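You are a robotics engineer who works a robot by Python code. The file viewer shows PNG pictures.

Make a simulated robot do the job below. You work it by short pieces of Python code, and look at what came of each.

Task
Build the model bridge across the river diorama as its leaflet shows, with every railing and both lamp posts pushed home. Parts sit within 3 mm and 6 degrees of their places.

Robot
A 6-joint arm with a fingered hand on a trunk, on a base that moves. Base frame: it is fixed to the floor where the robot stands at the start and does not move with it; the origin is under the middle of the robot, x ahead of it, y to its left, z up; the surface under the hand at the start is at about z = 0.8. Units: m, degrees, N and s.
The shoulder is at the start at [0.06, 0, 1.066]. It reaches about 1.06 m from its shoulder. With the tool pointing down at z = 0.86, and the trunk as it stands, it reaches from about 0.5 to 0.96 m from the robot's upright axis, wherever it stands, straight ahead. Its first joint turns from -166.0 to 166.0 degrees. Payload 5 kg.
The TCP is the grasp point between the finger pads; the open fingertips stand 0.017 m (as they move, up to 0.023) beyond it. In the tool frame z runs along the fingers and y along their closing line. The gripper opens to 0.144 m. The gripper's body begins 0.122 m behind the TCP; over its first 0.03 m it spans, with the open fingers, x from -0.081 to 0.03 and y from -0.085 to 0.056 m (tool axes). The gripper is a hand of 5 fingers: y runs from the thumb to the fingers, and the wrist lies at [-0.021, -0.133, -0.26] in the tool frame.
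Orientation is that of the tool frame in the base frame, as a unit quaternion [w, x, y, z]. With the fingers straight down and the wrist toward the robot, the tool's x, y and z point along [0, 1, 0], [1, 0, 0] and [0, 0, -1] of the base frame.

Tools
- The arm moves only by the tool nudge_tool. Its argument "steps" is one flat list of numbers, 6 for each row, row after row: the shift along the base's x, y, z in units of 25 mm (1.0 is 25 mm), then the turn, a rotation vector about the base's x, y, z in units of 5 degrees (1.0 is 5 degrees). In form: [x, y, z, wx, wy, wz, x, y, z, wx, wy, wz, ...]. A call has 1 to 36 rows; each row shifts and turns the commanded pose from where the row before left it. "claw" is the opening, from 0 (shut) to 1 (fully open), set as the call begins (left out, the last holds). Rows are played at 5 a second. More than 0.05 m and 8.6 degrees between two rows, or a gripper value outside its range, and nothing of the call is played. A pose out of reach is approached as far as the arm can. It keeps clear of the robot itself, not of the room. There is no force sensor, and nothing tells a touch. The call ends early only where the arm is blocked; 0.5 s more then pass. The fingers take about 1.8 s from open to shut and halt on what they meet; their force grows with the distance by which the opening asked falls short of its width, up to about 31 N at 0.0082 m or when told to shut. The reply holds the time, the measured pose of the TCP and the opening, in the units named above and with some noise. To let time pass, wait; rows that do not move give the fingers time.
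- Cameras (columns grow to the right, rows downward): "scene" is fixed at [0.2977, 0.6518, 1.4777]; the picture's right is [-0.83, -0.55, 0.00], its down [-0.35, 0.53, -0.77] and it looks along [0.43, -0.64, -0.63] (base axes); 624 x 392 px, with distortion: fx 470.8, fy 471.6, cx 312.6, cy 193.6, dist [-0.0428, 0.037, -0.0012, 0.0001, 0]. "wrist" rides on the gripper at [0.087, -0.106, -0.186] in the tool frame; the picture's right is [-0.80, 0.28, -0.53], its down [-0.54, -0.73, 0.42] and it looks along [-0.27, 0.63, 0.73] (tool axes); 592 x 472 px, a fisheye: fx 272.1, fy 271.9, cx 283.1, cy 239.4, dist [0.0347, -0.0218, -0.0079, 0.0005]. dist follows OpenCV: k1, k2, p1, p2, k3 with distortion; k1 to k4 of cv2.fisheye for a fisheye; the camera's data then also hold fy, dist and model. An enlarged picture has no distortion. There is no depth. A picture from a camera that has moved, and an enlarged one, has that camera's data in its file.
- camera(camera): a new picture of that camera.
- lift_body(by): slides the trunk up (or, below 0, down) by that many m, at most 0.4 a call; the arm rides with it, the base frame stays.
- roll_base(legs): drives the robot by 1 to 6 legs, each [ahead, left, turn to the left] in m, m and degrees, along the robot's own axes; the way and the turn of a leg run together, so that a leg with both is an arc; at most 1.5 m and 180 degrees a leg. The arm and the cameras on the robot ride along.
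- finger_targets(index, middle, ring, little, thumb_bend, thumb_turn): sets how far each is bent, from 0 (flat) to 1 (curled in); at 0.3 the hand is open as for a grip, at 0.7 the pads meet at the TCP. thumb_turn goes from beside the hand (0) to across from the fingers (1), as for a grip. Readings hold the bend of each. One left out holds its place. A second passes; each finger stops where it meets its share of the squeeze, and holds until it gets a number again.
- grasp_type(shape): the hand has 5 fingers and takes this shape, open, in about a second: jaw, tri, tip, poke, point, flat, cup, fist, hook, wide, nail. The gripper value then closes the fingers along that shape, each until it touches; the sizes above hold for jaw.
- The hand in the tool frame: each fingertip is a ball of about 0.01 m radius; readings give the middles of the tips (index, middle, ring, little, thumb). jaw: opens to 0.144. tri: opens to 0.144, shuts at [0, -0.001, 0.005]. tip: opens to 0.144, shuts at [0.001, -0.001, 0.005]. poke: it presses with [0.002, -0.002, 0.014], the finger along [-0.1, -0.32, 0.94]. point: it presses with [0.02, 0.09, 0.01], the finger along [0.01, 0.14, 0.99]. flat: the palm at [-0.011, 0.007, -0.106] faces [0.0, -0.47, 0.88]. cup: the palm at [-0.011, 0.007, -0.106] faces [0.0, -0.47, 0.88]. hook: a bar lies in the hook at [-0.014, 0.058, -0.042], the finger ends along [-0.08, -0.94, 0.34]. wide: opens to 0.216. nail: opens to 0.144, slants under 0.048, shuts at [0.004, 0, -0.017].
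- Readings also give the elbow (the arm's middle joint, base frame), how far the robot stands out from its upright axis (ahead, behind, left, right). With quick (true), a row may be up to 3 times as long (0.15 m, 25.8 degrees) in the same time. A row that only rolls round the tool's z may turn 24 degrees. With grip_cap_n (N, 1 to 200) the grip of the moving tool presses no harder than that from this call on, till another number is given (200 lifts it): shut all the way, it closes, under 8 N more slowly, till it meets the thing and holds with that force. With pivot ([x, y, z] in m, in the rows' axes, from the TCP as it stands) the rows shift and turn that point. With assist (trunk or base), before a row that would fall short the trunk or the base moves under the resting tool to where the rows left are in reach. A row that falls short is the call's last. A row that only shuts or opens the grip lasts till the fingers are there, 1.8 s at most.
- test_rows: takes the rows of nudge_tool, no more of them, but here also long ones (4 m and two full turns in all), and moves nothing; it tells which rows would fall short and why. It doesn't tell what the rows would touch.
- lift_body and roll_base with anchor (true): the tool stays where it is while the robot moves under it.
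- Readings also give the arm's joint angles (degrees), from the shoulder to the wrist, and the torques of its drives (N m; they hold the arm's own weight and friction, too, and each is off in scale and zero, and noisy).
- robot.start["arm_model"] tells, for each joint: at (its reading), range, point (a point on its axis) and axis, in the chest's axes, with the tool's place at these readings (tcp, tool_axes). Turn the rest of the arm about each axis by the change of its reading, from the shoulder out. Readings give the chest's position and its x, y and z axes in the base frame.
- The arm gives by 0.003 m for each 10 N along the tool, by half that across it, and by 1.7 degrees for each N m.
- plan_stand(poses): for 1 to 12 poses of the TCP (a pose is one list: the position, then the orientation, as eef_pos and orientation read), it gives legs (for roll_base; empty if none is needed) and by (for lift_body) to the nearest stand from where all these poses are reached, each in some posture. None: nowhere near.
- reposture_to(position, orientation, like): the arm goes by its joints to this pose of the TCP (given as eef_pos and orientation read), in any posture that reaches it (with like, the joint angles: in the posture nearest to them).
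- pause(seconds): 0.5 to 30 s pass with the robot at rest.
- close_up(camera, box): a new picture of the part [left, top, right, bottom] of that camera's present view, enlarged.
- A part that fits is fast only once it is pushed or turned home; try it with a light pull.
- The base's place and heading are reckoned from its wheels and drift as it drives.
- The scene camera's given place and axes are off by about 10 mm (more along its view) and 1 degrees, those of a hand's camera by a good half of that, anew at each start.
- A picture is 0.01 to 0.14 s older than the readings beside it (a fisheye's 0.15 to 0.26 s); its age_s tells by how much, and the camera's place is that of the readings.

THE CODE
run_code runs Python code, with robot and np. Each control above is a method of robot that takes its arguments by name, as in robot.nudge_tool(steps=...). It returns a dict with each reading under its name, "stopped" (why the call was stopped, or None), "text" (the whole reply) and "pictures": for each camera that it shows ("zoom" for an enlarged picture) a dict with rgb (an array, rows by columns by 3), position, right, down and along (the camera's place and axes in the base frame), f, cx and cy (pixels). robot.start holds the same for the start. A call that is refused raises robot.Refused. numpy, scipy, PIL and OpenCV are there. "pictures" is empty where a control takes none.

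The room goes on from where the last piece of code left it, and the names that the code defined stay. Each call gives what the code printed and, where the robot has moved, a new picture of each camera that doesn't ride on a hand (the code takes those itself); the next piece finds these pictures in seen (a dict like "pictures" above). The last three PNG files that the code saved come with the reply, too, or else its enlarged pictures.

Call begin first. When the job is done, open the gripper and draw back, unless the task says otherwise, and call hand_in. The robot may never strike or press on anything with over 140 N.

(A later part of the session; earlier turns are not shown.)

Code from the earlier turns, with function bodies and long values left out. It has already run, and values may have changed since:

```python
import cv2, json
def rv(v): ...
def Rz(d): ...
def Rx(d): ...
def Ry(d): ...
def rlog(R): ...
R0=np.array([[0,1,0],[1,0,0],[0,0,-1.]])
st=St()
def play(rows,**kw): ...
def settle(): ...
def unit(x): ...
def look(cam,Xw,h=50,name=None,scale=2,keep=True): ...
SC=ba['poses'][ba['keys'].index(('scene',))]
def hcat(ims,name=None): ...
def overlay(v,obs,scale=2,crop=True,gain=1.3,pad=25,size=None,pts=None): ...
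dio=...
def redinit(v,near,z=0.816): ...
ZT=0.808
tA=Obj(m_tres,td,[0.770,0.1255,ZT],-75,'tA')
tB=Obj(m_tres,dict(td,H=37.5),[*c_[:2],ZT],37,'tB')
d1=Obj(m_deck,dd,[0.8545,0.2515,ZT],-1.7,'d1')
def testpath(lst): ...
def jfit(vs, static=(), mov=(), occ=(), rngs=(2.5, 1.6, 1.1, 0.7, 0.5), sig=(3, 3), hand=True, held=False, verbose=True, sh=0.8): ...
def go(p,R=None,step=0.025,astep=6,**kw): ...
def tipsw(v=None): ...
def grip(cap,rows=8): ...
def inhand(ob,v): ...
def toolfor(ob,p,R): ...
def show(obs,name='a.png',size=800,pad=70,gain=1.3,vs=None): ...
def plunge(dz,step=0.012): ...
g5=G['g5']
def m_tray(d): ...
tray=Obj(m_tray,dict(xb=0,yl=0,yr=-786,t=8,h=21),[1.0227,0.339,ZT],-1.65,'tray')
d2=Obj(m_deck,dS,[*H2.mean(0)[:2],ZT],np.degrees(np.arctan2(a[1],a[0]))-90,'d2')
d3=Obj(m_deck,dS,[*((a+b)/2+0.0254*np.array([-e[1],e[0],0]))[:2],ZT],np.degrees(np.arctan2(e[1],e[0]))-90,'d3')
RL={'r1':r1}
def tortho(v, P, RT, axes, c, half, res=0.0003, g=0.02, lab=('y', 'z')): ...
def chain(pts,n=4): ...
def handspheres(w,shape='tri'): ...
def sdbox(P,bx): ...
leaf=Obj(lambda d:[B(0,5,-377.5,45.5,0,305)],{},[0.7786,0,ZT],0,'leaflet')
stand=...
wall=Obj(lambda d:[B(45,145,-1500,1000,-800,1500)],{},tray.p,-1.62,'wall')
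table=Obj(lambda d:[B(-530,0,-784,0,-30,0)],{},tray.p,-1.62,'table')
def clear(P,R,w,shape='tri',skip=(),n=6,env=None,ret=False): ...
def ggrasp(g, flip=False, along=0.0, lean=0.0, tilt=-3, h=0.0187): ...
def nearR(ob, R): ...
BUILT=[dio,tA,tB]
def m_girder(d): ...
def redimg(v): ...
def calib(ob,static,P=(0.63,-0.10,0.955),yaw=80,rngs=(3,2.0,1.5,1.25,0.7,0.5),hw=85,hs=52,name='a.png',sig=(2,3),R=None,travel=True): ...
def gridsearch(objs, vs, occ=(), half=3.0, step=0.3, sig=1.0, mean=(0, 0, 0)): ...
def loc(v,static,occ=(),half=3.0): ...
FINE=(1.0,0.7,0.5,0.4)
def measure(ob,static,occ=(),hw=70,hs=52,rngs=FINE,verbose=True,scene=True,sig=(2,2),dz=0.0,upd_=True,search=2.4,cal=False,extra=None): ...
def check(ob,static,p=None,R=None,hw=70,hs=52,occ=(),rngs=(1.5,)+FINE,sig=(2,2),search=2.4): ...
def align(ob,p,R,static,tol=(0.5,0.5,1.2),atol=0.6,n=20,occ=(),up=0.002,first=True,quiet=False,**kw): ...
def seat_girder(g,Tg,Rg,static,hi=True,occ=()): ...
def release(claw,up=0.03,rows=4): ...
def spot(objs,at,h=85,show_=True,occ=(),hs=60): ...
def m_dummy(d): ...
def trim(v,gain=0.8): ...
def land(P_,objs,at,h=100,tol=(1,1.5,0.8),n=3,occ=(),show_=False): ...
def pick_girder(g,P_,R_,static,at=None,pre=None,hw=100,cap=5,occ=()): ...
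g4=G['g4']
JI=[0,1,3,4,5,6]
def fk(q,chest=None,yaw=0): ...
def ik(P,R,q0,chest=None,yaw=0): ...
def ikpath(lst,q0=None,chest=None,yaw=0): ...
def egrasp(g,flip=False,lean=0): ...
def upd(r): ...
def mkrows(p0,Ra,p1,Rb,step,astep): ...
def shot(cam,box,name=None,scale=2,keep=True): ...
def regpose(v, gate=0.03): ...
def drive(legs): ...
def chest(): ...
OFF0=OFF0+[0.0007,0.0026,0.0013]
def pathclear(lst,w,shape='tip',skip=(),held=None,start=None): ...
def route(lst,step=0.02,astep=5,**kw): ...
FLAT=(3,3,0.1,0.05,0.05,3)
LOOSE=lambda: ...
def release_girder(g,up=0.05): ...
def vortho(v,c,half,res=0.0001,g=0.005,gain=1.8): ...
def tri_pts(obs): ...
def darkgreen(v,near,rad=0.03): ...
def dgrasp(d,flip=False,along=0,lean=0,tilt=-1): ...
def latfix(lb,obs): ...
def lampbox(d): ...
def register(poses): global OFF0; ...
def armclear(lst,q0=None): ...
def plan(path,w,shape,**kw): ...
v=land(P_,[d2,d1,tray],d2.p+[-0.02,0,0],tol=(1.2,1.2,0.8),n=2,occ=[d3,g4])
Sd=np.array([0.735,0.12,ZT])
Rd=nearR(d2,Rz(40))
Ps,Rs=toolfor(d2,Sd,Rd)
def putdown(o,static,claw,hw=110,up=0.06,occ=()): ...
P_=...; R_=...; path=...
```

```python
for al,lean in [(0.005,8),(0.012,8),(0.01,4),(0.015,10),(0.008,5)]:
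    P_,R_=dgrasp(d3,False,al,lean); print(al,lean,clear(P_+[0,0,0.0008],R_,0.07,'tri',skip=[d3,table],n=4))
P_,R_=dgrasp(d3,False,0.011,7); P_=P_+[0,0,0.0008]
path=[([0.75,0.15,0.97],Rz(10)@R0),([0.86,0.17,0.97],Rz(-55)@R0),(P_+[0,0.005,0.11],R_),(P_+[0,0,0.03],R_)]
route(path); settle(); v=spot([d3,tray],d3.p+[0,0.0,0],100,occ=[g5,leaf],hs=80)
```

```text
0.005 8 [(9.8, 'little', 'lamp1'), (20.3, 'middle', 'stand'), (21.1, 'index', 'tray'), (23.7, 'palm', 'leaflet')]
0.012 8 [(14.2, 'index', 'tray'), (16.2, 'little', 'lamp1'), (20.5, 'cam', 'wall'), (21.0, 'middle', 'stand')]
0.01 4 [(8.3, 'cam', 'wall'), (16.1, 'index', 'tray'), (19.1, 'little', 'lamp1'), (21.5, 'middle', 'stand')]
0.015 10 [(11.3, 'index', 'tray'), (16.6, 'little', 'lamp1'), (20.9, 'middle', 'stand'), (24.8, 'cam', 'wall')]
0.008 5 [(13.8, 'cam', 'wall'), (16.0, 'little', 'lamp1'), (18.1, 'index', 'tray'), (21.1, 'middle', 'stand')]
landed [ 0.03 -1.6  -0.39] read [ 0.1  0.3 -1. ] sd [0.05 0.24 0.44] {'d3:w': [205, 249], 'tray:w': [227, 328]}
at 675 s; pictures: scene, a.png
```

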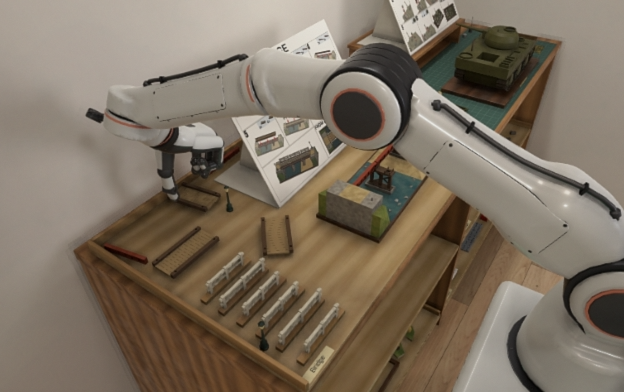

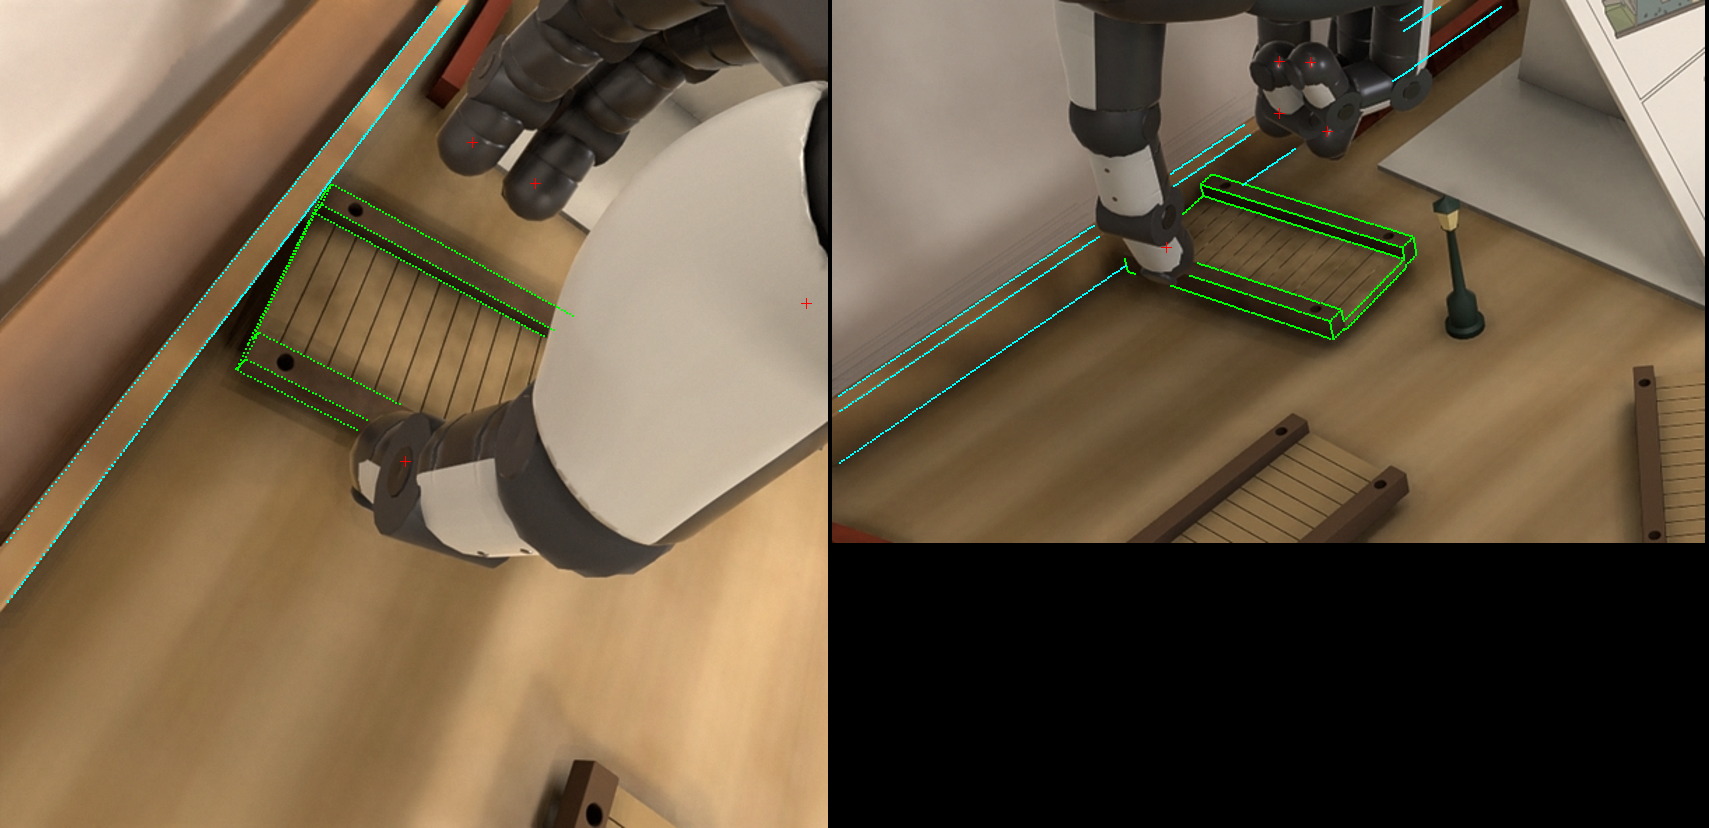

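```python
trim(v); v=land(P_,[d3,tray],d3.p,tol=(1.2,1.2,0.9),n=2,occ=[g5,leaf])
inhand(d3,v); grip(6)
go(st.tp+[-0.003,0,0.006],step=0.003); go(st.tp+[-0.004,0.02,0.04],step=0.008); settle()
measure(d3,[tray],hw=100,rngs=(2,1.5)+FINE,occ=[g5,leaf],hs=60); print(d3.hp*1000,st.w); show([d3],'b.png',pad=60,size=600)
Sd=np.array([0.60,0.12,ZT]); Rd=nearR(d3,Rz(-65)); Ps,Rs=toolfor(d3,Sd,Rd); print(clear(Ps,Rs,0.07,'tri',skip=[d3,table],n=4))
path=[([0.95,0.21,0.92],R_),([0.85,0.21,0.96],R_),(Ps+[0,0,0.12],Rs),(Ps+[0,0,0.012],Rs)]
if plan(path,0.06,'tri',held=d3) and route(path):
    putdown(d3,[dio,d2]+list(RL.values()),0.48); show([d3],pad=60,size=600)
```

```text
landed [-0.43 -0.24  0.16] read [ 0.7  0.2 -0.8] sd [0.04 0.22 0.38] {'d3:w': [217, 259], 'tray:w': [213, 289]}
width 0.0544 tips [[0.0124, 0.0355, 0.006], [-0.0124, 0.0364, 0.0046], [0.0002, -0.0402, 0.0044]]
hand [-0.71  0.16 -0.7 ] sd [0.08 0.31 0.44] {'tray:w': [149, 331], 'd3:w': [198, 235], 'd3:s': [282, 316]}
   d3 p=[952.56 142.54 854.08] yaw,ry,rx=[-82.    -0.12   0.62] sd [0.09 0.26 0.41 0.14 0.16 0.14]
[-12.2848  -1.8434  18.2196] 0.0544
[(21.9, 'middle', 'diox'), (22.0, 'middle', 'dio'), (23.6, 'thumb', 'r5'), (40.5, 'thumb', 'r4')]
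hand [(28.6, 'cam', 'wall'), (55.6, 'cam', 'wall'), (69.4, 'held', 'dio'), (23.8, 'middle', 'dio')]
arm [((120, 'wall'), 0.0, [-15, 53, 53, -67, 91, 83]), ((220, 'wall'), 0.0, [-17, 33, 81, -66, 85, 92]), ((262, 'leaflet'), 0.0, [-12, -10, 138, -66, 58, 97]), ((311, 'leaflet'), 0.0, [-12, 4, 142, -79, 46, 124])]
every row is in reach
hand [0.16 0.02 0.72] sd [0.05 0.1  0.18] {'dio:w': [14, 20], 'd2:w': [206, 239], 'r4:w': [33, 33], 'r5:w': [115, 117], 'd3:w': [202, 241], 'd3:s': [253, 264]}
   d3 p=[598.29 119.52 820.9 ] yaw,ry,rx=[-65.18  -0.01  -0.32] sd [0.11 0.24 0.39 0.15 0.21 0.17]
hand [ 0.07 -0.65 -0.86] sd [0.07 0.07 0.13] {'dio:w': [19, 27], 'd2:w': [194, 304], 'r2:w': [56, 66], 'r3:w': [57, 64], 'r4:w': [69, 69], 'r5:w': [118, 153], 'r6:w': [58, 66], 'd3:w': [216, 258], 'd3:s': [329, 350]}
   d3 p=[598.34 118.21 808.  ] yaw,ry,rx=[-65.9   -0.01  -0.  ] sd [0.07 0.08 0.09 0.05 0.05 0.08]
off mm [ 0.05 -1.3  -0.  ] deg [-0.01 -0.   -0.72]
at 702 s; pictures: scene, b.png, a.png
```

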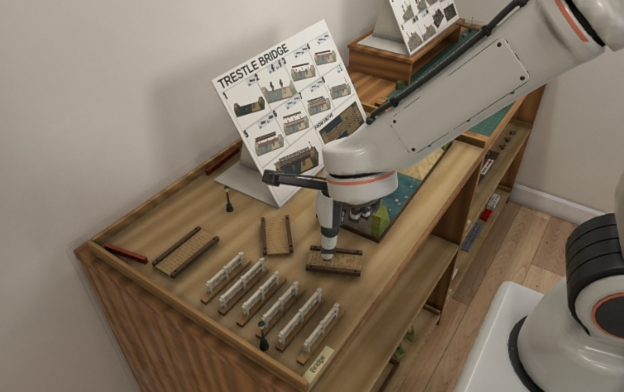

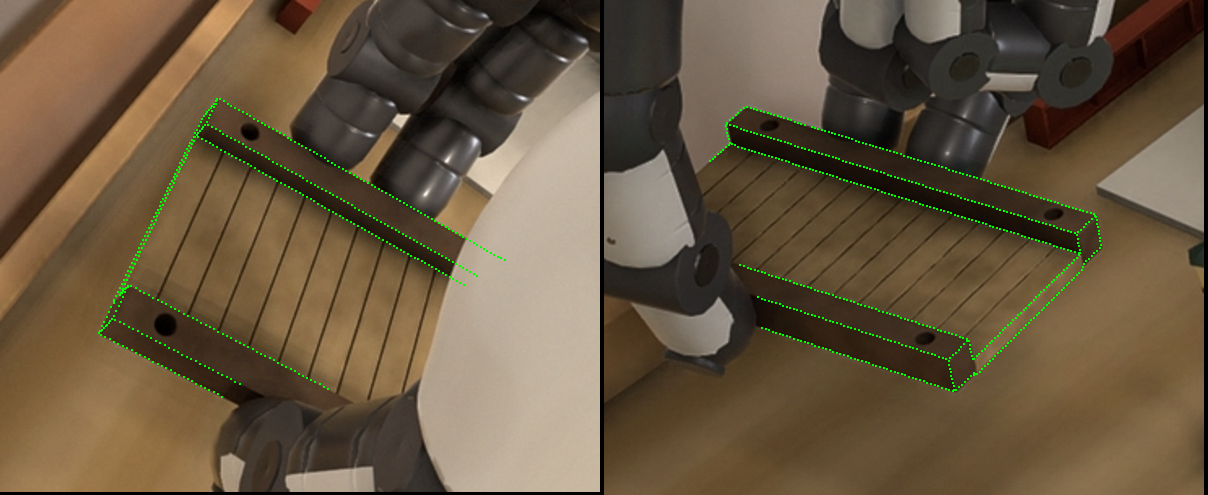

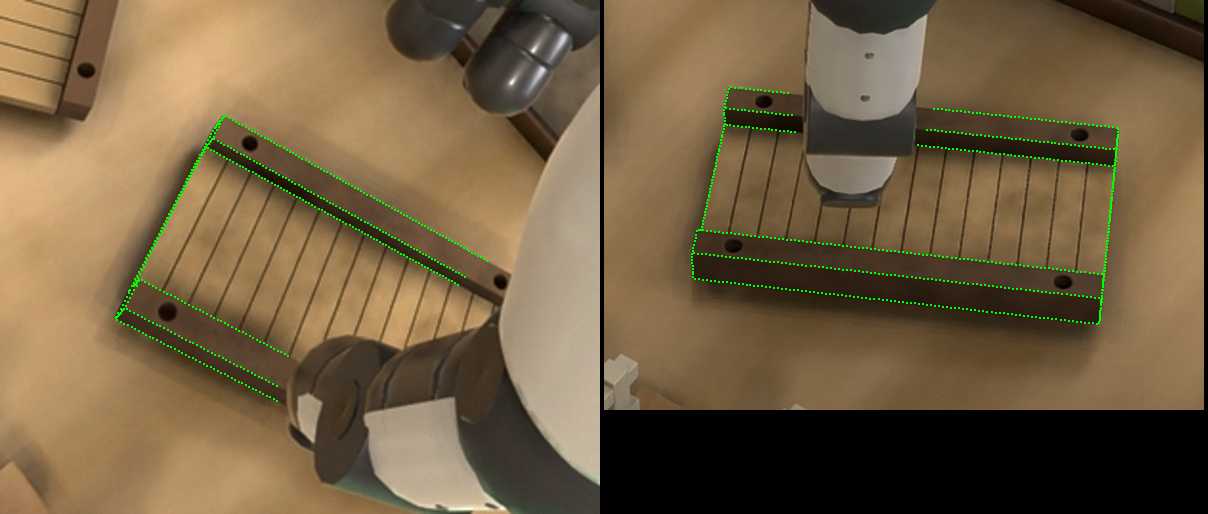

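```python
st.off=OFF0.copy(); go(st.tp+[0.04,0,0.12]); go([0.74,0.15,1.02],Rz(-30)@R0)
Ph=np.array([0.70,0.2,1.02]); tx=unit(SC[0]-(Ph+[0,0,0.07])); tz=unit(np.array([0,0,-1.])+tx*tx[2]); Rh=np.stack([tx,np.cross(tz,tx),tz],1)
upd(robot.grasp_type(shape='point')); settle(); print(st.tips,st.r['bend'])
if plan([(Ph,Rh)],0.1,'tip'):
    go(Ph,Rh); settle()
    s2=look('scene',st.p+st.R@[0,0.01,-0.06],130,keep=False)
    tortho(s2,st.p,st.R,[(0,-1,0),(0,0,1)],[0.02,0.015,-0.065],[0.105,0.095],0.0002,0.01).save('b.png')
```

```text
[[ 0.0202  0.089   0.0002]
 [-0.014  -0.01   -0.0822]
 [-0.0353 -0.0126 -0.0887]
 [-0.0521 -0.0145 -0.0958]
 [ 0.0247  0.0444 -0.0384]] [0.28, 1.0, 1.0, 1.0, 0.99, 0.87]
hand [(114.4, 'nailI', 'leaflet')]
arm [((190, 'leaflet'), 0.0, [18, 20, 97, 23, 90, -94])]
every row is in reach
at 711 s; pictures: scene, b.png
```

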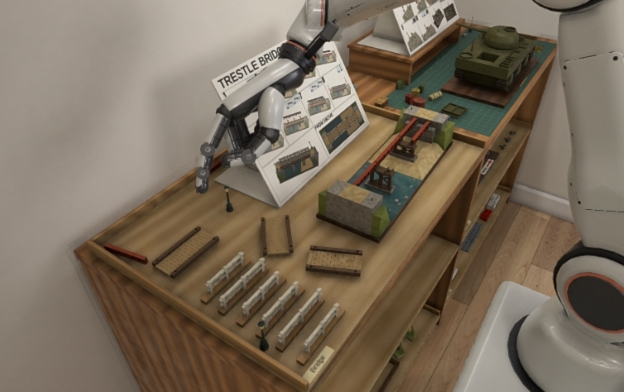

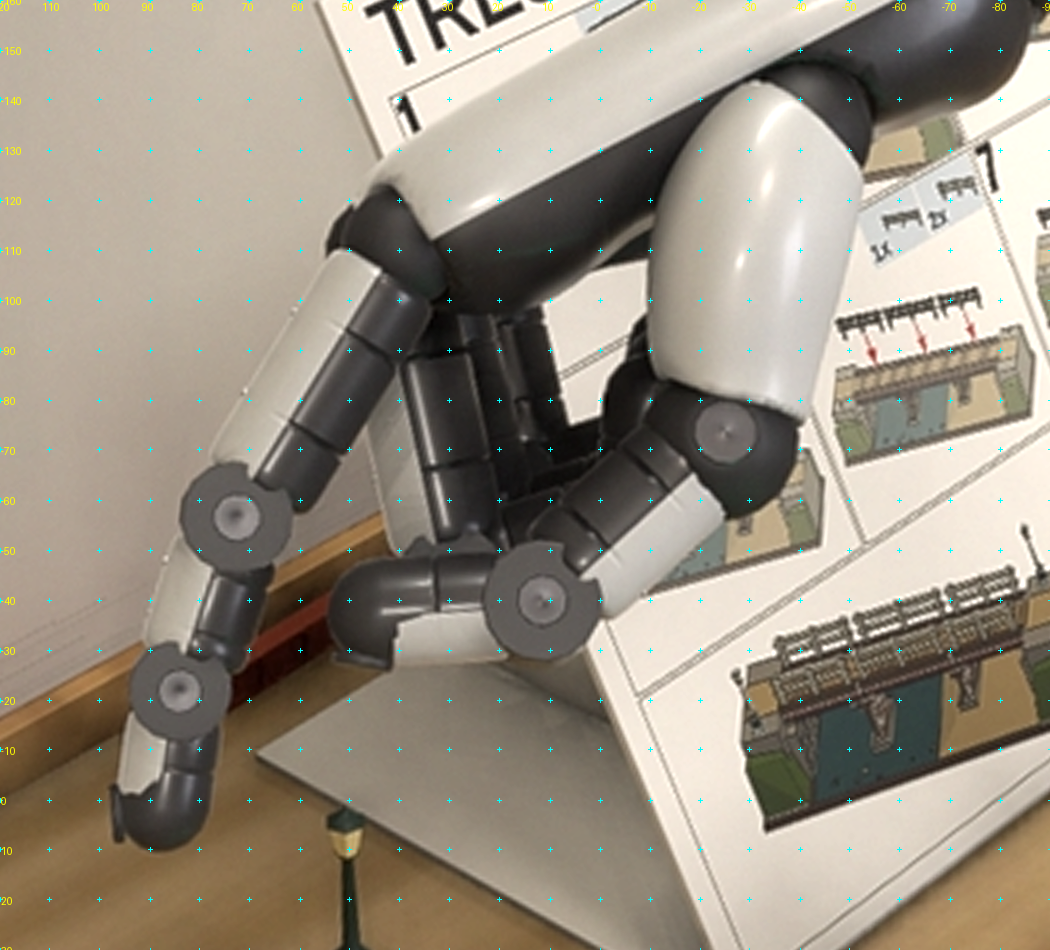

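```python
_hs0=handspheres
def handspheres(w,shape='tri'):
    S=_hs0(w,'tip' if shape=='point' else shape)
    if shape=='point':
        S['index']=np.array(chain([(20,89,0,10.3),(18,82,-22,10.5),(14,72,-56,12),(8,42,-112,13)],6))/1000
        S['thumb']=np.array(chain([(25,44,-38,11),(20,3,-40,13),(10,-28,-72,16),(2,-33,-110,22),(0,-38,-135,20)],6))/1000
        del S['nailI'],S['nailT']
    return S
TIP=np.array([0.0202,0.0885,0.0])
g5.p[2]=ZT
C5=g5.w([-0.5,46,13.3])+[0,0,0.0103]; print(C5)
for yaw in (-60,-70,-80):
    for ln in (0,5,10):
        R_=Ry(-ln)@Rx(-4)@Rz(yaw)@R0; print(yaw,ln,clear(C5-R_@TIP,R_,0,'point',skip=[g5,table],n=4))
R_=Ry(-5)@Rx(-4)@Rz(-72)@R0; P_=C5-R_@TIP
path=[([0.80,0.22,1.0],Rz(-20)@R0),([0.92,0.22,0.95],R_),(P_+[-0.005,0.05,0.07],R_),(P_+[0,0,0.015],R_)]
if plan(path,0,'point',skip=[g5]) and route(path):
    settle(); v=spot([g5,tray],g5.w([0,50,10]),70,occ=[leaf,stand],hs=60)
```

```text
[1.0016 0.0222 0.8316]
-60 0 [(-0.3, 'palm', 'leaflet'), (1.9, 'index', 'tray'), (24.9, 'little', 'lamp1'), (25.1, 'index', 'stand')]
-60 5 [(-3.2, 'palm', 'leaflet'), (1.9, 'index', 'tray'), (19.5, 'little', 'lamp1'), (25.1, 'index', 'stand')]
-60 10 [(-6.2, 'palm', 'leaflet'), (1.9, 'index', 'tray'), (12.7, 'ring', 'lamp1'), (25.1, 'index', 'stand')]
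-70 0 [(2.0, 'index', 'tray'), (13.8, 'palm', 'leaflet'), (17.7, 'little', 'lamp1'), (25.0, 'index', 'stand')]
-70 5 [(2.0, 'index', 'tray'), (9.4, 'little', 'lamp1'), (9.7, 'palm', 'leaflet'), (25.0, 'index', 'stand')]
-70 10 [(2.0, 'index', 'tray'), (3.3, 'little', 'lamp1'), (6.7, 'palm', 'leaflet'), (25.0, 'index', 'stand')]
-80 0 [(2.1, 'index', 'tray'), (2.8, 'cam', 'wall'), (24.5, 'little', 'lamp1'), (24.9, 'index', 'stand')]
-80 5 [(2.1, 'index', 'tray'), (17.6, 'little', 'lamp1'), (18.6, 'cam', 'wall'), (22.3, 'palm', 'leaflet')]
-80 10 [(2.1, 'index', 'tray'), (12.9, 'little', 'lamp1'), (19.6, 'palm', 'leaflet'), (24.9, 'index', 'stand')]
hand [(125.4, 'palm', 'leaflet'), (82.9, 'index', 'wall'), (42.2, 'palm', 'leaflet'), (5.1, 'palm', 'leaflet')]
arm [((207, 'leaflet'), 0.0, [-10, 10, 106, -42, 41, 41]), ((159, 'wall'), 0.0, [-17, 44, 65, -70, 87, 79]), ((127, 'wall'), 0.0, [-11, 50, 63, -69, 78, 82]), ((99, 'leaflet'), 0.0, [-6, 54, 65, -68, 70, 86])]
every row is in reach
landed [-3.07 -3.03  0.47] read [-3.2 -2.7  0.2] sd [0.09 0.71 0.45] {'g5:w': [78, 93], 'tray:w': [314, 351]}
at 721 s; pictures: scene, a.png
```

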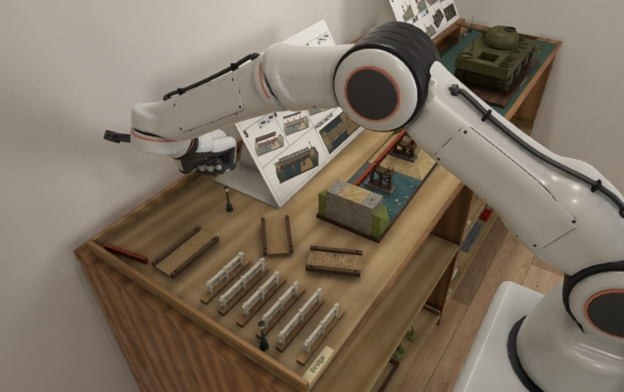

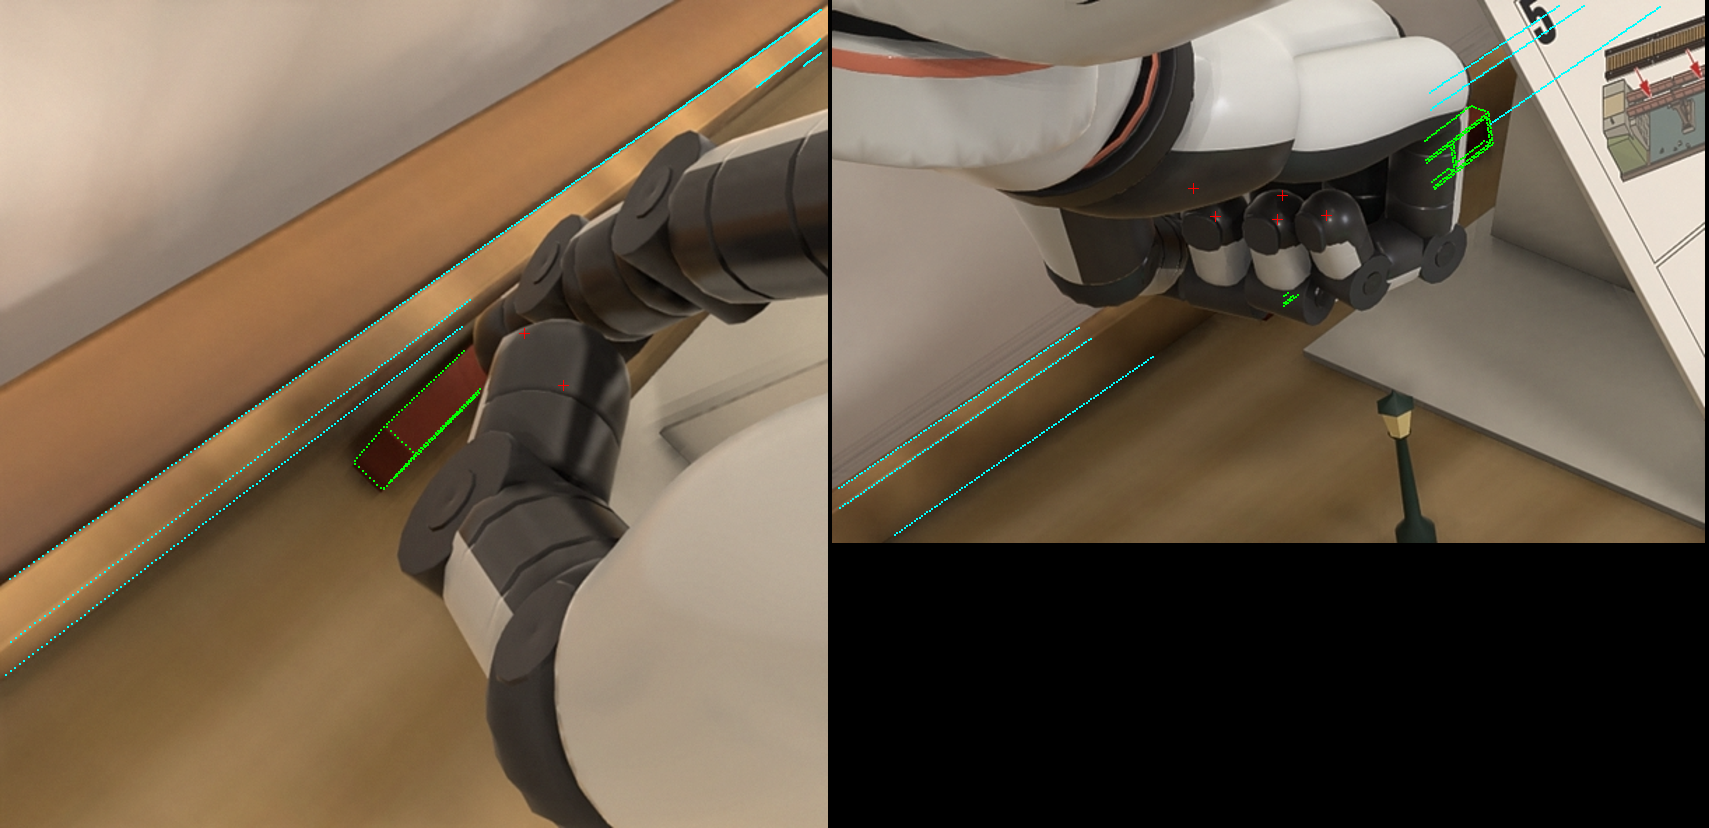

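```python
print(np.degrees(rlog(st.R@st.tR.T)),st.tau,st.r['text'][-420:])
R_=Ry(-5)@Rx(-4)@Rz(-78)@R0; P_=C5-R_@TIP; print(clear(P_,R_,0,'point',skip=[g5,table],n=5))
go(P_+[0,0.004,0.015],R_,astep=2); settle(); v=spot([g5,tray],g5.w([0,50,10]),70,occ=[leaf,stand],hs=60); print(np.degrees(rlog(st.R@st.tR.T)),st.tau,st.tips[0])
print(robot.test_rows(steps=[0]*6)['text'],st.tp+st.tR@st.tips[0])
```

```text
[-0.0591  0.0848  0.0622] [ -1.22 -35.69   1.26  -9.11  -3.17  -0.08  -0.14] 44, -0.0384]]
joint angles: [-6.4, 52.5, 0.0, 66.5, -68.6, 69.2, 86.6]
joint torques: [-1.22, -35.69, 1.26, -9.11, -3.17, -0.08, -0.14]
elbow: [0.4947, 0.194, 1.2479]
trunk travel left (down, up): [-0.474, 0.116]
robot x, y, heading: [0.131, 0.1587, -0.2]
stands out: [0.884, 0.319, 0.319, 0.319]
chest position: [0.1329, 0.1633, 1.0652]
chest axes: [[1.0, -0.003, -0.0018], [0.003, 1.0, -0.0005], [0.0018, 0.0005, 1.0]]
[(2.1, 'index', 'tray'), (15.5, 'little', 'lamp1'), (19.4, 'palm', 'leaflet'), (24.9, 'index', 'stand'), (26.0, 'cam', 'wall')]
landed [-2.17 -2.31 -1.29] read [-1.8 -1.4 -1.2] sd [0.05 0.73 0.48] {'g5:w': [101, 113], 'tray:w': [429, 506]}
[-0.132  -0.2558 -0.0672] [ -1.15 -37.04   1.25  -9.09  -3.39  -0.19  -0.11] [0.0202 0.089  0.0002]
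every row is in reach
fingertips at the last pose, as now bent (base frame): [[1.0, 0.023, 0.848], [0.94, 0.119, 0.918], [0.918, 0.118, 0.924], [0.901, 0.116, 0.928], [0.993, 0.071, 0.882]] [1.0018 0.0257 0.8464]
at 723 s; pictures: scene, a.png
```

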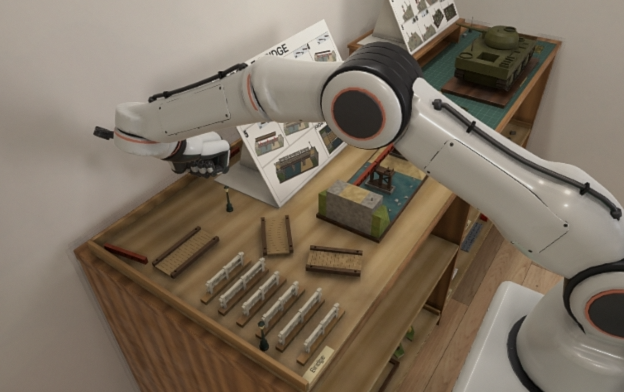

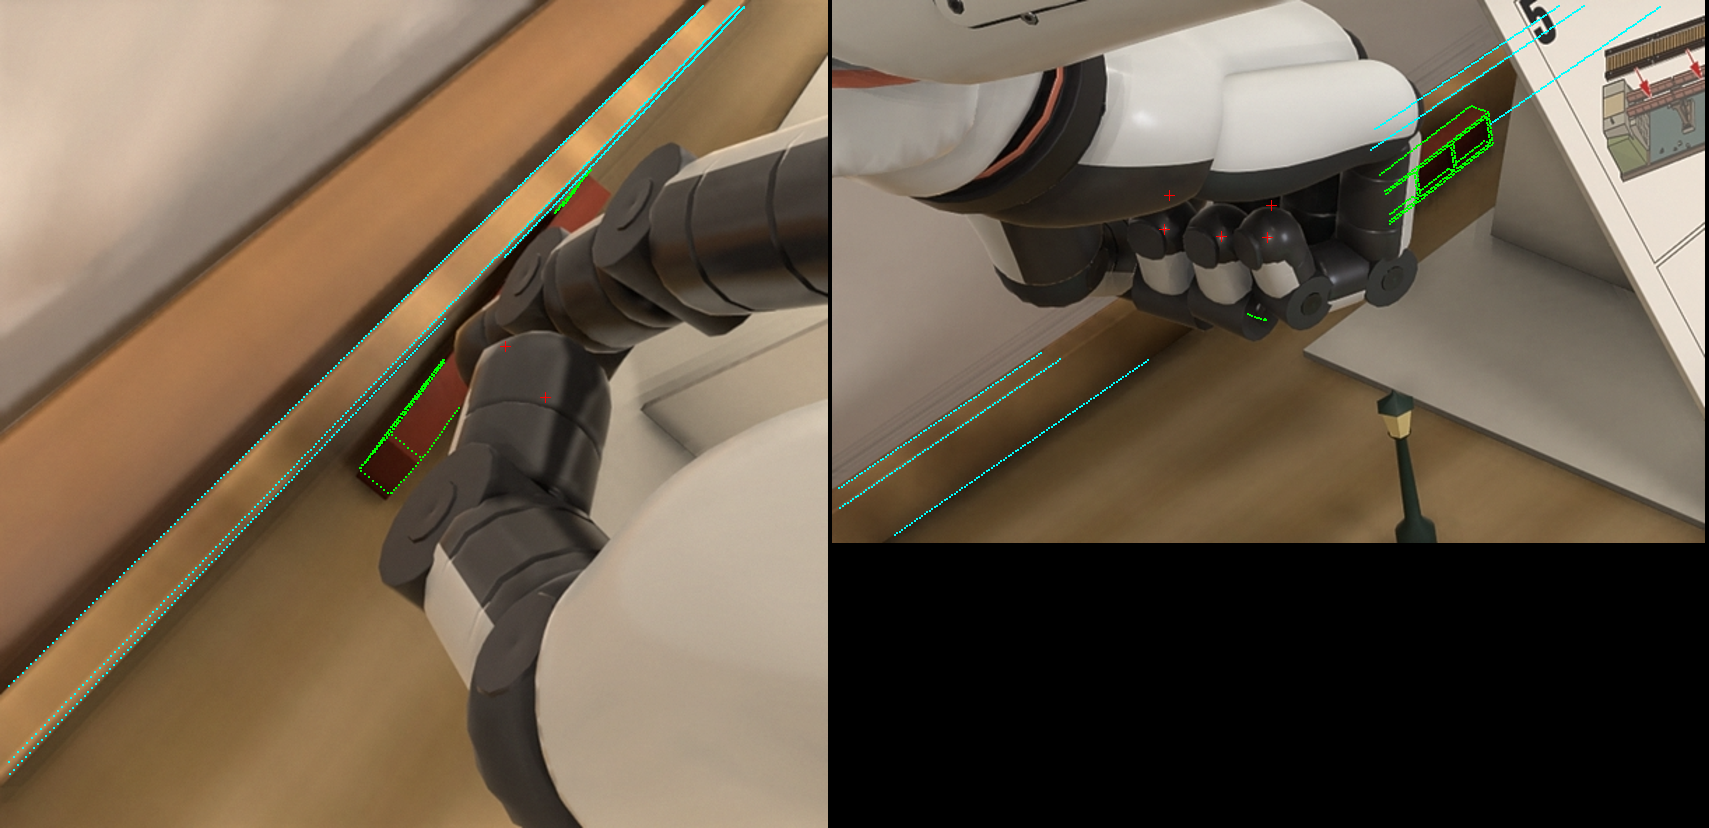

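```python
import re
def sync(verbose=True):
    global OFF0
    t=robot.test_rows(steps=[0]*6)['text']; T_=np.array(json.loads(re.search(r'base frame\): (\[\[.*?\]\])',t).group(1)))@st.CR.T+st.Ct
    cp=(T_-st.tips@st.cR.T).mean(0)
    if verbose: print('sync: cmd - my target',np.round((cp-st.tp)*1000,1))
    st.cp=cp; OFF0=np.zeros(3); st.off=OFF0.copy(); st.tp=cp.copy()
sync()
go(P_+[0,0.003,0.008],step=0.004); settle(); v=spot([g5,tray],g5.w([0,50,10]),70,False,occ=[leaf,stand]); trim(v,0.6); tau0=st.tau.copy()
go(P_+[0,0.003,0.001],step=0.003); settle(); v=spot([g5,tray],g5.w([0,50,10]),70,False,occ=[leaf,stand]); print(st.tau-tau0,tipsw(v)[0])
go(P_+[0,0.003,-0.0022],step=0.001); settle(); v=spot([g5,tray],g5.w([0,50,10]),70,False,occ=[leaf,stand]); print(st.tau-tau0,tipsw(v)[0],st.tips[0])
go(st.tp+[-0.003,0.02,0],step=0.002); settle(); print(st.tau-tau0,st.tips[0])
v=spot([tray],g5.w([0,60,10]),70,True,occ=[leaf,stand])
```

```text
sync: cmd - my target [-2.5 -2.3  0.8]
landed [-0.46 -0.58 -1.01] read [-0.2 -1.3  0.2] sd [0.06 0.74 0.52] {'g5:w': [60, 65], 'tray:w': [349, 436]}
landed [ 0.05 -2.1   0.25] read [ 0.8 -0.6  1. ] sd [0.05 0.56 0.51] {'g5:w': [51, 54], 'tray:w': [385, 466]}
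[-0.04  0.03  0.09  0.03  0.01  0.04  0.  ] [1.0017 0.0226 0.8331]
landed [-0.07  0.07  1.33] read [ 1.1 -0.3  0.7] sd [0.06 0.75 0.57] {'g5:w': [76, 115], 'tray:w': [421, 527]}
[ 0.    0.67 -0.09  0.54  0.27  0.07 -0.01] [1.0016 0.0248 0.8312] [0.0202 0.089  0.0002]
[-0.14  0.91 -0.07  0.84  0.29  0.21  0.01] [ 0.0197  0.0901 -0.0001]
landed [ 0.39 -0.26 -1.35] read [ 1.2 -0.6  0.1] sd [0.08 0.8  0.67] {'tray:w': [552, 569]}
at 731 s; pictures: scene, a.png
```

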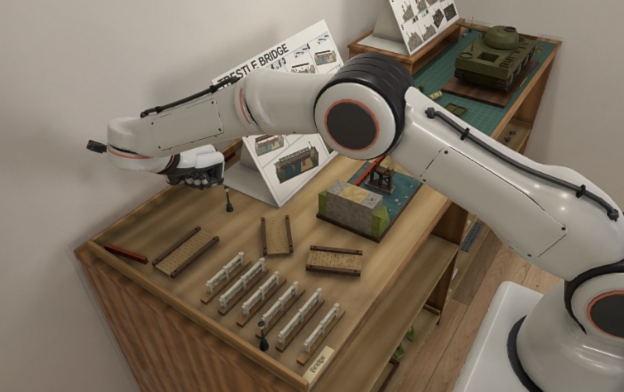

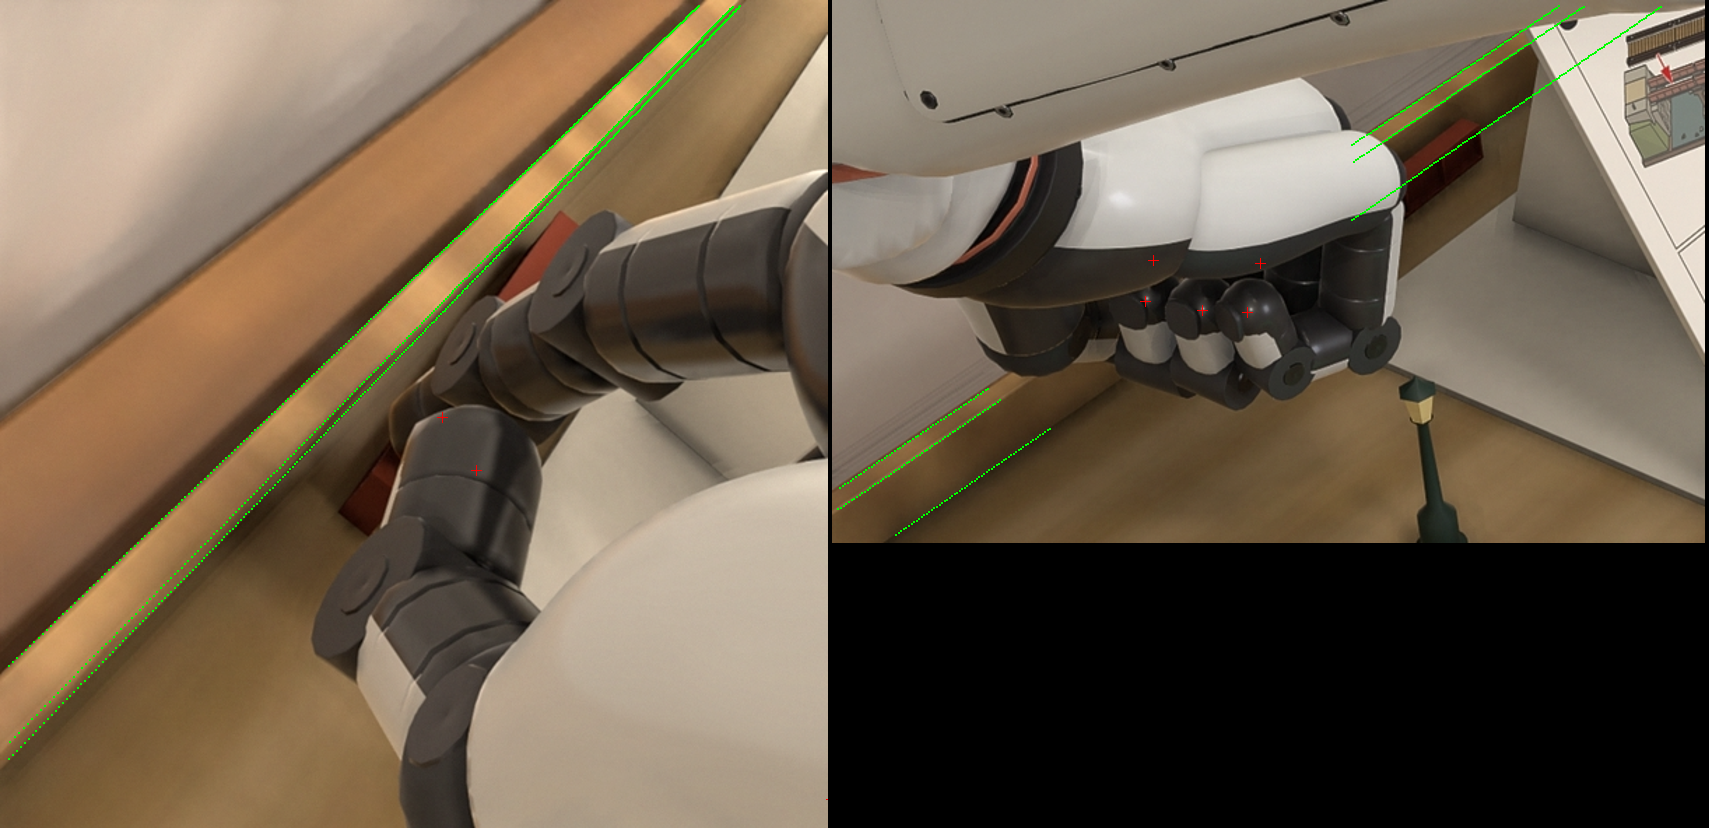

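```python
p0=st.tp.copy(); path=[(p0+[-0.005,0.05,-0.0003],R_),(p0+[-0.02,0.11,-0.0003],R_),(p0+[-0.042,0.19,-0.0003],R_)]
print(pathclear(path,0,'point',skip=[g5]),armclear(path)); print(testpath(path).split('\n')[0])
for Pp,Rr in path:
    go(Pp,Rr,step=0.003); print(st.tau-tau0,tipsw()[0])
go(st.tp+[0,0,0.01],step=0.003); go(st.tp+[0,0.0,0.06],step=0.012); go([0.90,0.24,0.96],Rz(-35)@R0); upd(robot.grasp_type(shape='tip')); play([[0]*6]*3,claw=0.115); sync(); settle()
v=look('wrist',[0.97,0.22,0.81],90,keep=False); s=look('scene',[0.97,0.22,0.81],70,keep=False)
hcat([overlay(v,[tray,g4,d1],crop=False,scale=1.4),overlay(s,[tray,g4,d1],crop=False,scale=1.4)],'a.png');
```

```text
[(7.6, 'index', 'tray'), (16.1, 'index', 'tray'), (25.7, 'thumb', 'tray')] [((113, 'wall'), 0.0, [-13, 60, 56, -69, 82, 88]), ((130, 'wall'), 0.0, [-18, 60, 55, -70, 86, 90]), ((154, 'wall'), 0.0, [-24, 62, 51, -71, 93, 90])]
every row is in reach
[-0.21  2.23 -0.01  0.89  0.6   0.25 -0.07] [0.9936 0.0942 0.831 ]
[-0.28  2.19 -0.1   0.95  0.69  0.14 -0.05] [0.9783 0.1567 0.8316]
[-0.82  1.38  0.03  0.61  0.53  0.29 -0.02] [0.9551 0.2355 0.8318]
sync: cmd - my target [-0.5  0.7  0.9]
at 755 s; pictures: scene, a.png
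```

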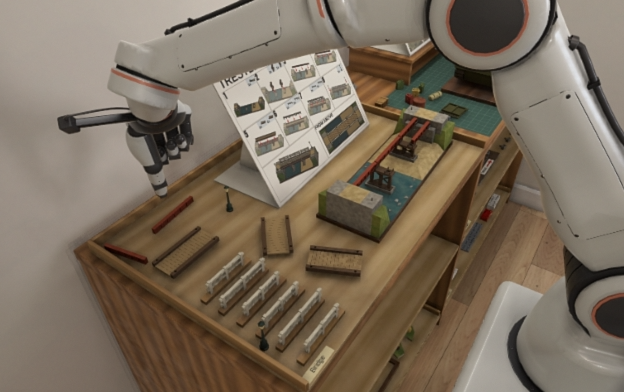

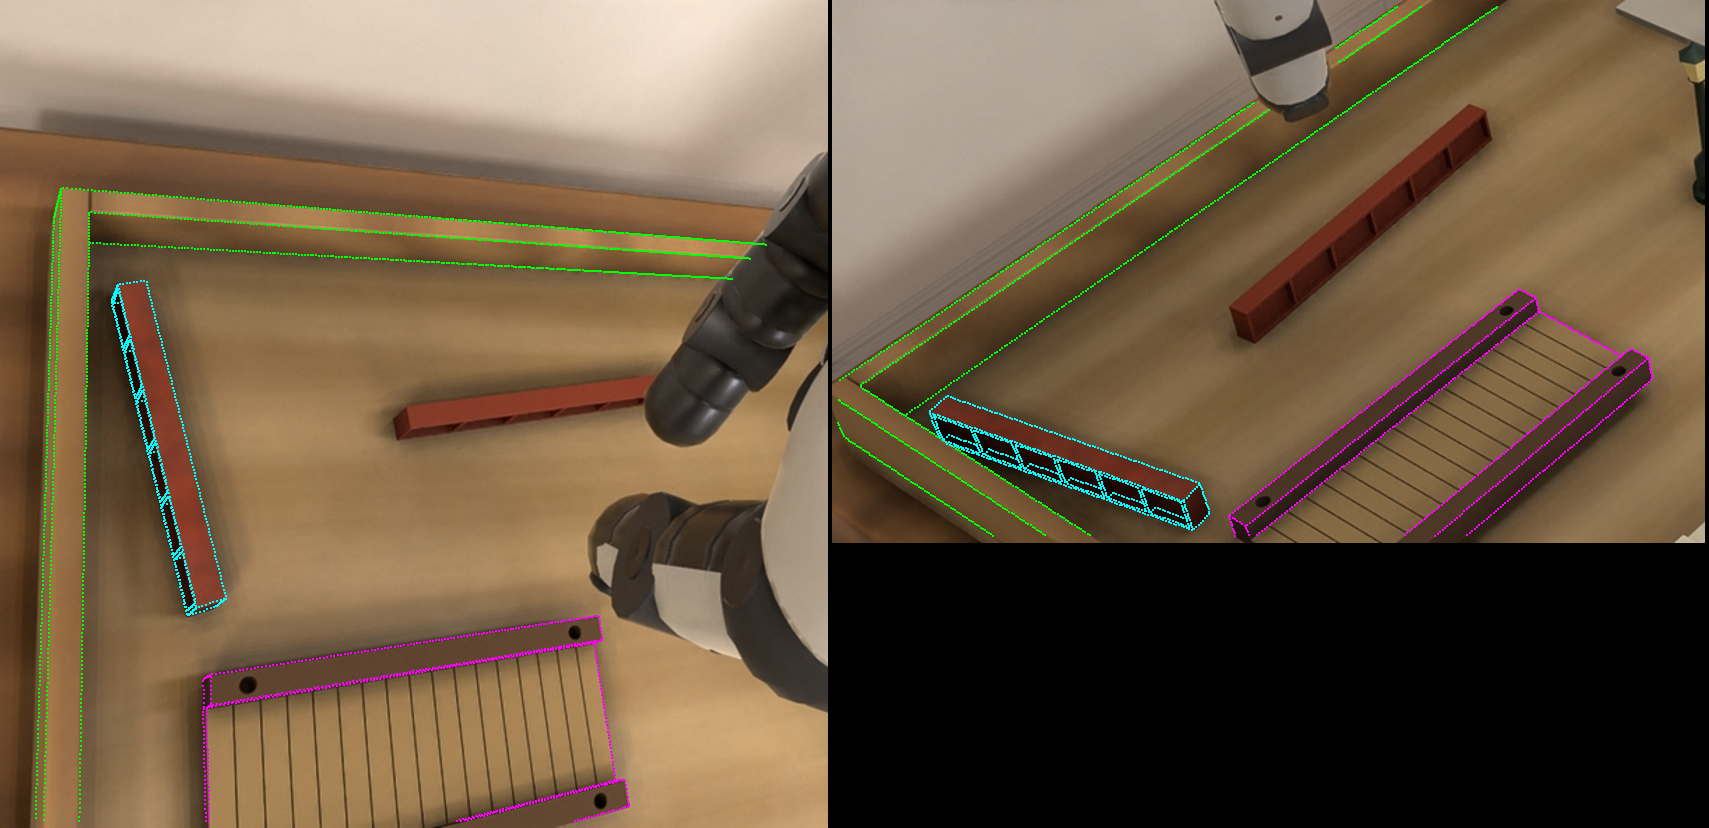

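```python
FLAT=(3,3,0.005,0.005,0.005,3)
c,yaw,L=redinit(s,[0.965,0.19]); print(c,yaw,L); g5.p=np.array([*c,ZT]); g5.R=Rz(yaw)
loc(v,[tray,d1],[g4,g5]); jfit([v,s],[tray,d1],[g5],[g4],rngs=(4,3,2,1.5)+FINE,sig=FLAT); jfit([v,s],[tray,d1],[g4],[g5],rngs=(1.5,)+FINE,sig=FLAT)
P_,R_=ggrasp(g5,False,0.0,tilt=-3,h=0.0184); print(clear(P_,R_,0.018,'tip',skip=[g5]))
if plan([(P_+[0,0.01,0.1],R_),(P_,R_)],0.018,'tip',skip=[g5]):
    pick_girder(g5,P_,R_,[tray,d1],at=g5.p+[-0.01,0.05,0],pre=P_+[0,0.01,0.1],hw=100,occ=[g4])
    go(st.tp+[0,0.02,0.08],step=0.012); st.off=OFF0.copy(); show([g5],pad=60,size=600)
    path=[([0.82,0.22,0.97],Rz(15)@R0),([0.68,0.05,0.97],Rz(35)@R0),([0.63,-0.1,0.945],Rz(70)@R0)]
    if plan(path,0.008,'tip',held=g5) and route(path):
        STAT=[dio,tA,tB]; GIR=lambda:[o for o in BUILT if o.fn is m_girder]
        settle(); calib(g5,BUILT,travel=False,rngs=(2,1.5)+FINE,hw=95,name='b.png')
```

```text
[0.9607 0.1849] 4.414532463103569 126.1408685714977
hand [ 0.26 -0.13 -0.23] sd [0.14 0.13 0.16] {'tray:w': [517, 654], 'd1:w': [244, 321], 'g5:w': [205, 242], 'g5:s': [224, 314]}
   g5 p=[960.13 185.82 808.  ] yaw,ry,rx=[4.06 0.   0.  ] sd [0.06 0.1  0.   0.   0.   0.08]
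hand [ 0.29 -0.23 -0.26] sd [0.14 0.13 0.16] {'tray:w': [495, 654], 'd1:w': [254, 321], 'g4:w': [199, 270], 'g4:s': [171, 268]}
   g4 p=[953.68 319.49 808.  ] yaw,ry,rx=[-79.9   0.    0. ] sd [0.11 0.04 0.   0.   0.   0.08]
[(0.2, 'nailT', 'table'), (21.8, 'index', 'tray'), (36.4, 'thumb', 'd1'), (46.8, 'palm', 'wall'), (62.4, 'palm', 'leaflet'), (65.0, 'thumb', 'lamp1')]
hand [(47.1, 'palm', 'wall'), (21.8, 'index', 'tray')]
arm [((101, 'leaflet'), 0.0, [0, 36, 81, -1, 27, -16]), ((68, 'leaflet'), 0.0, [1, 44, 83, 9, 16, -20])]
every row is in reach
landed [ 0.61 -0.81 -0.31] read [ 0.4 -0.3 -1. ] sd [0.07 0.07 0.13] {'g5:w': [118, 142], 'tray:w': [272, 312], 'd1:w': [192, 197]}
landed [ 0.42 -0.46  0.86] read [ 0.6 -0.8  1.3] sd [0.07 0.06 0.14] {'g5:w': [108, 152], 'tray:w': [232, 273], 'd1:w': [175, 179]}
width 0.0026 tips [[0.0023, 0.0113, 0.0067], [-0.0118, -0.004, -0.0807], [0.0001, -0.0129, 0.0043]]
hand [ 0.59 -0.89 -0.5 ] sd [0.09 0.13 0.17] {'tray:w': [109, 160], 'd1:w': [107, 108], 'g5:w': [125, 139], 'g5:s': [131, 150]}
   g5 p=[960.26 185.61 807.67] yaw,ry,rx=[4.62 0.87 0.03] sd [0.31 0.15 0.41 0.4  0.63 0.32]
[ 0.354  -1.2532 19.5723]
hand [(61.0, 'palm', 'wall'), (64.5, 'held', 'dio'), (39.9, 'held', 'diox')]
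arm [((138, 'leaflet'), 0.0, [0, 15, 104, 13, 30, -38]), ((207, 'leaflet'), 0.0, [28, 6, 116, 30, 57, -106]), ((259, 'leaflet'), 0.0, [44, 26, 92, 5, 96, -154])]
every row is in reach
hand [-0.08  0.27  0.13] sd [0.1  0.09 0.17] {'dio:w': [306, 374], 'tA:w': [234, 319], 'g3:w': [110, 185], 'g2:w': [123, 162], 'g5:w': [113, 147], 'g5:s': [164, 199]}
   g5 p=[ 627.28 -101.99  925.36] yaw,ry,rx=[70.81  4.75  0.64] sd [0.11 0.12 0.18 0.58 0.24 0.14]
hp [ 0.98 -1.67 18.93] hR [1.12 4.8  0.46] 0.003
at 777 s; pictures: scene, a.png, b.png
```

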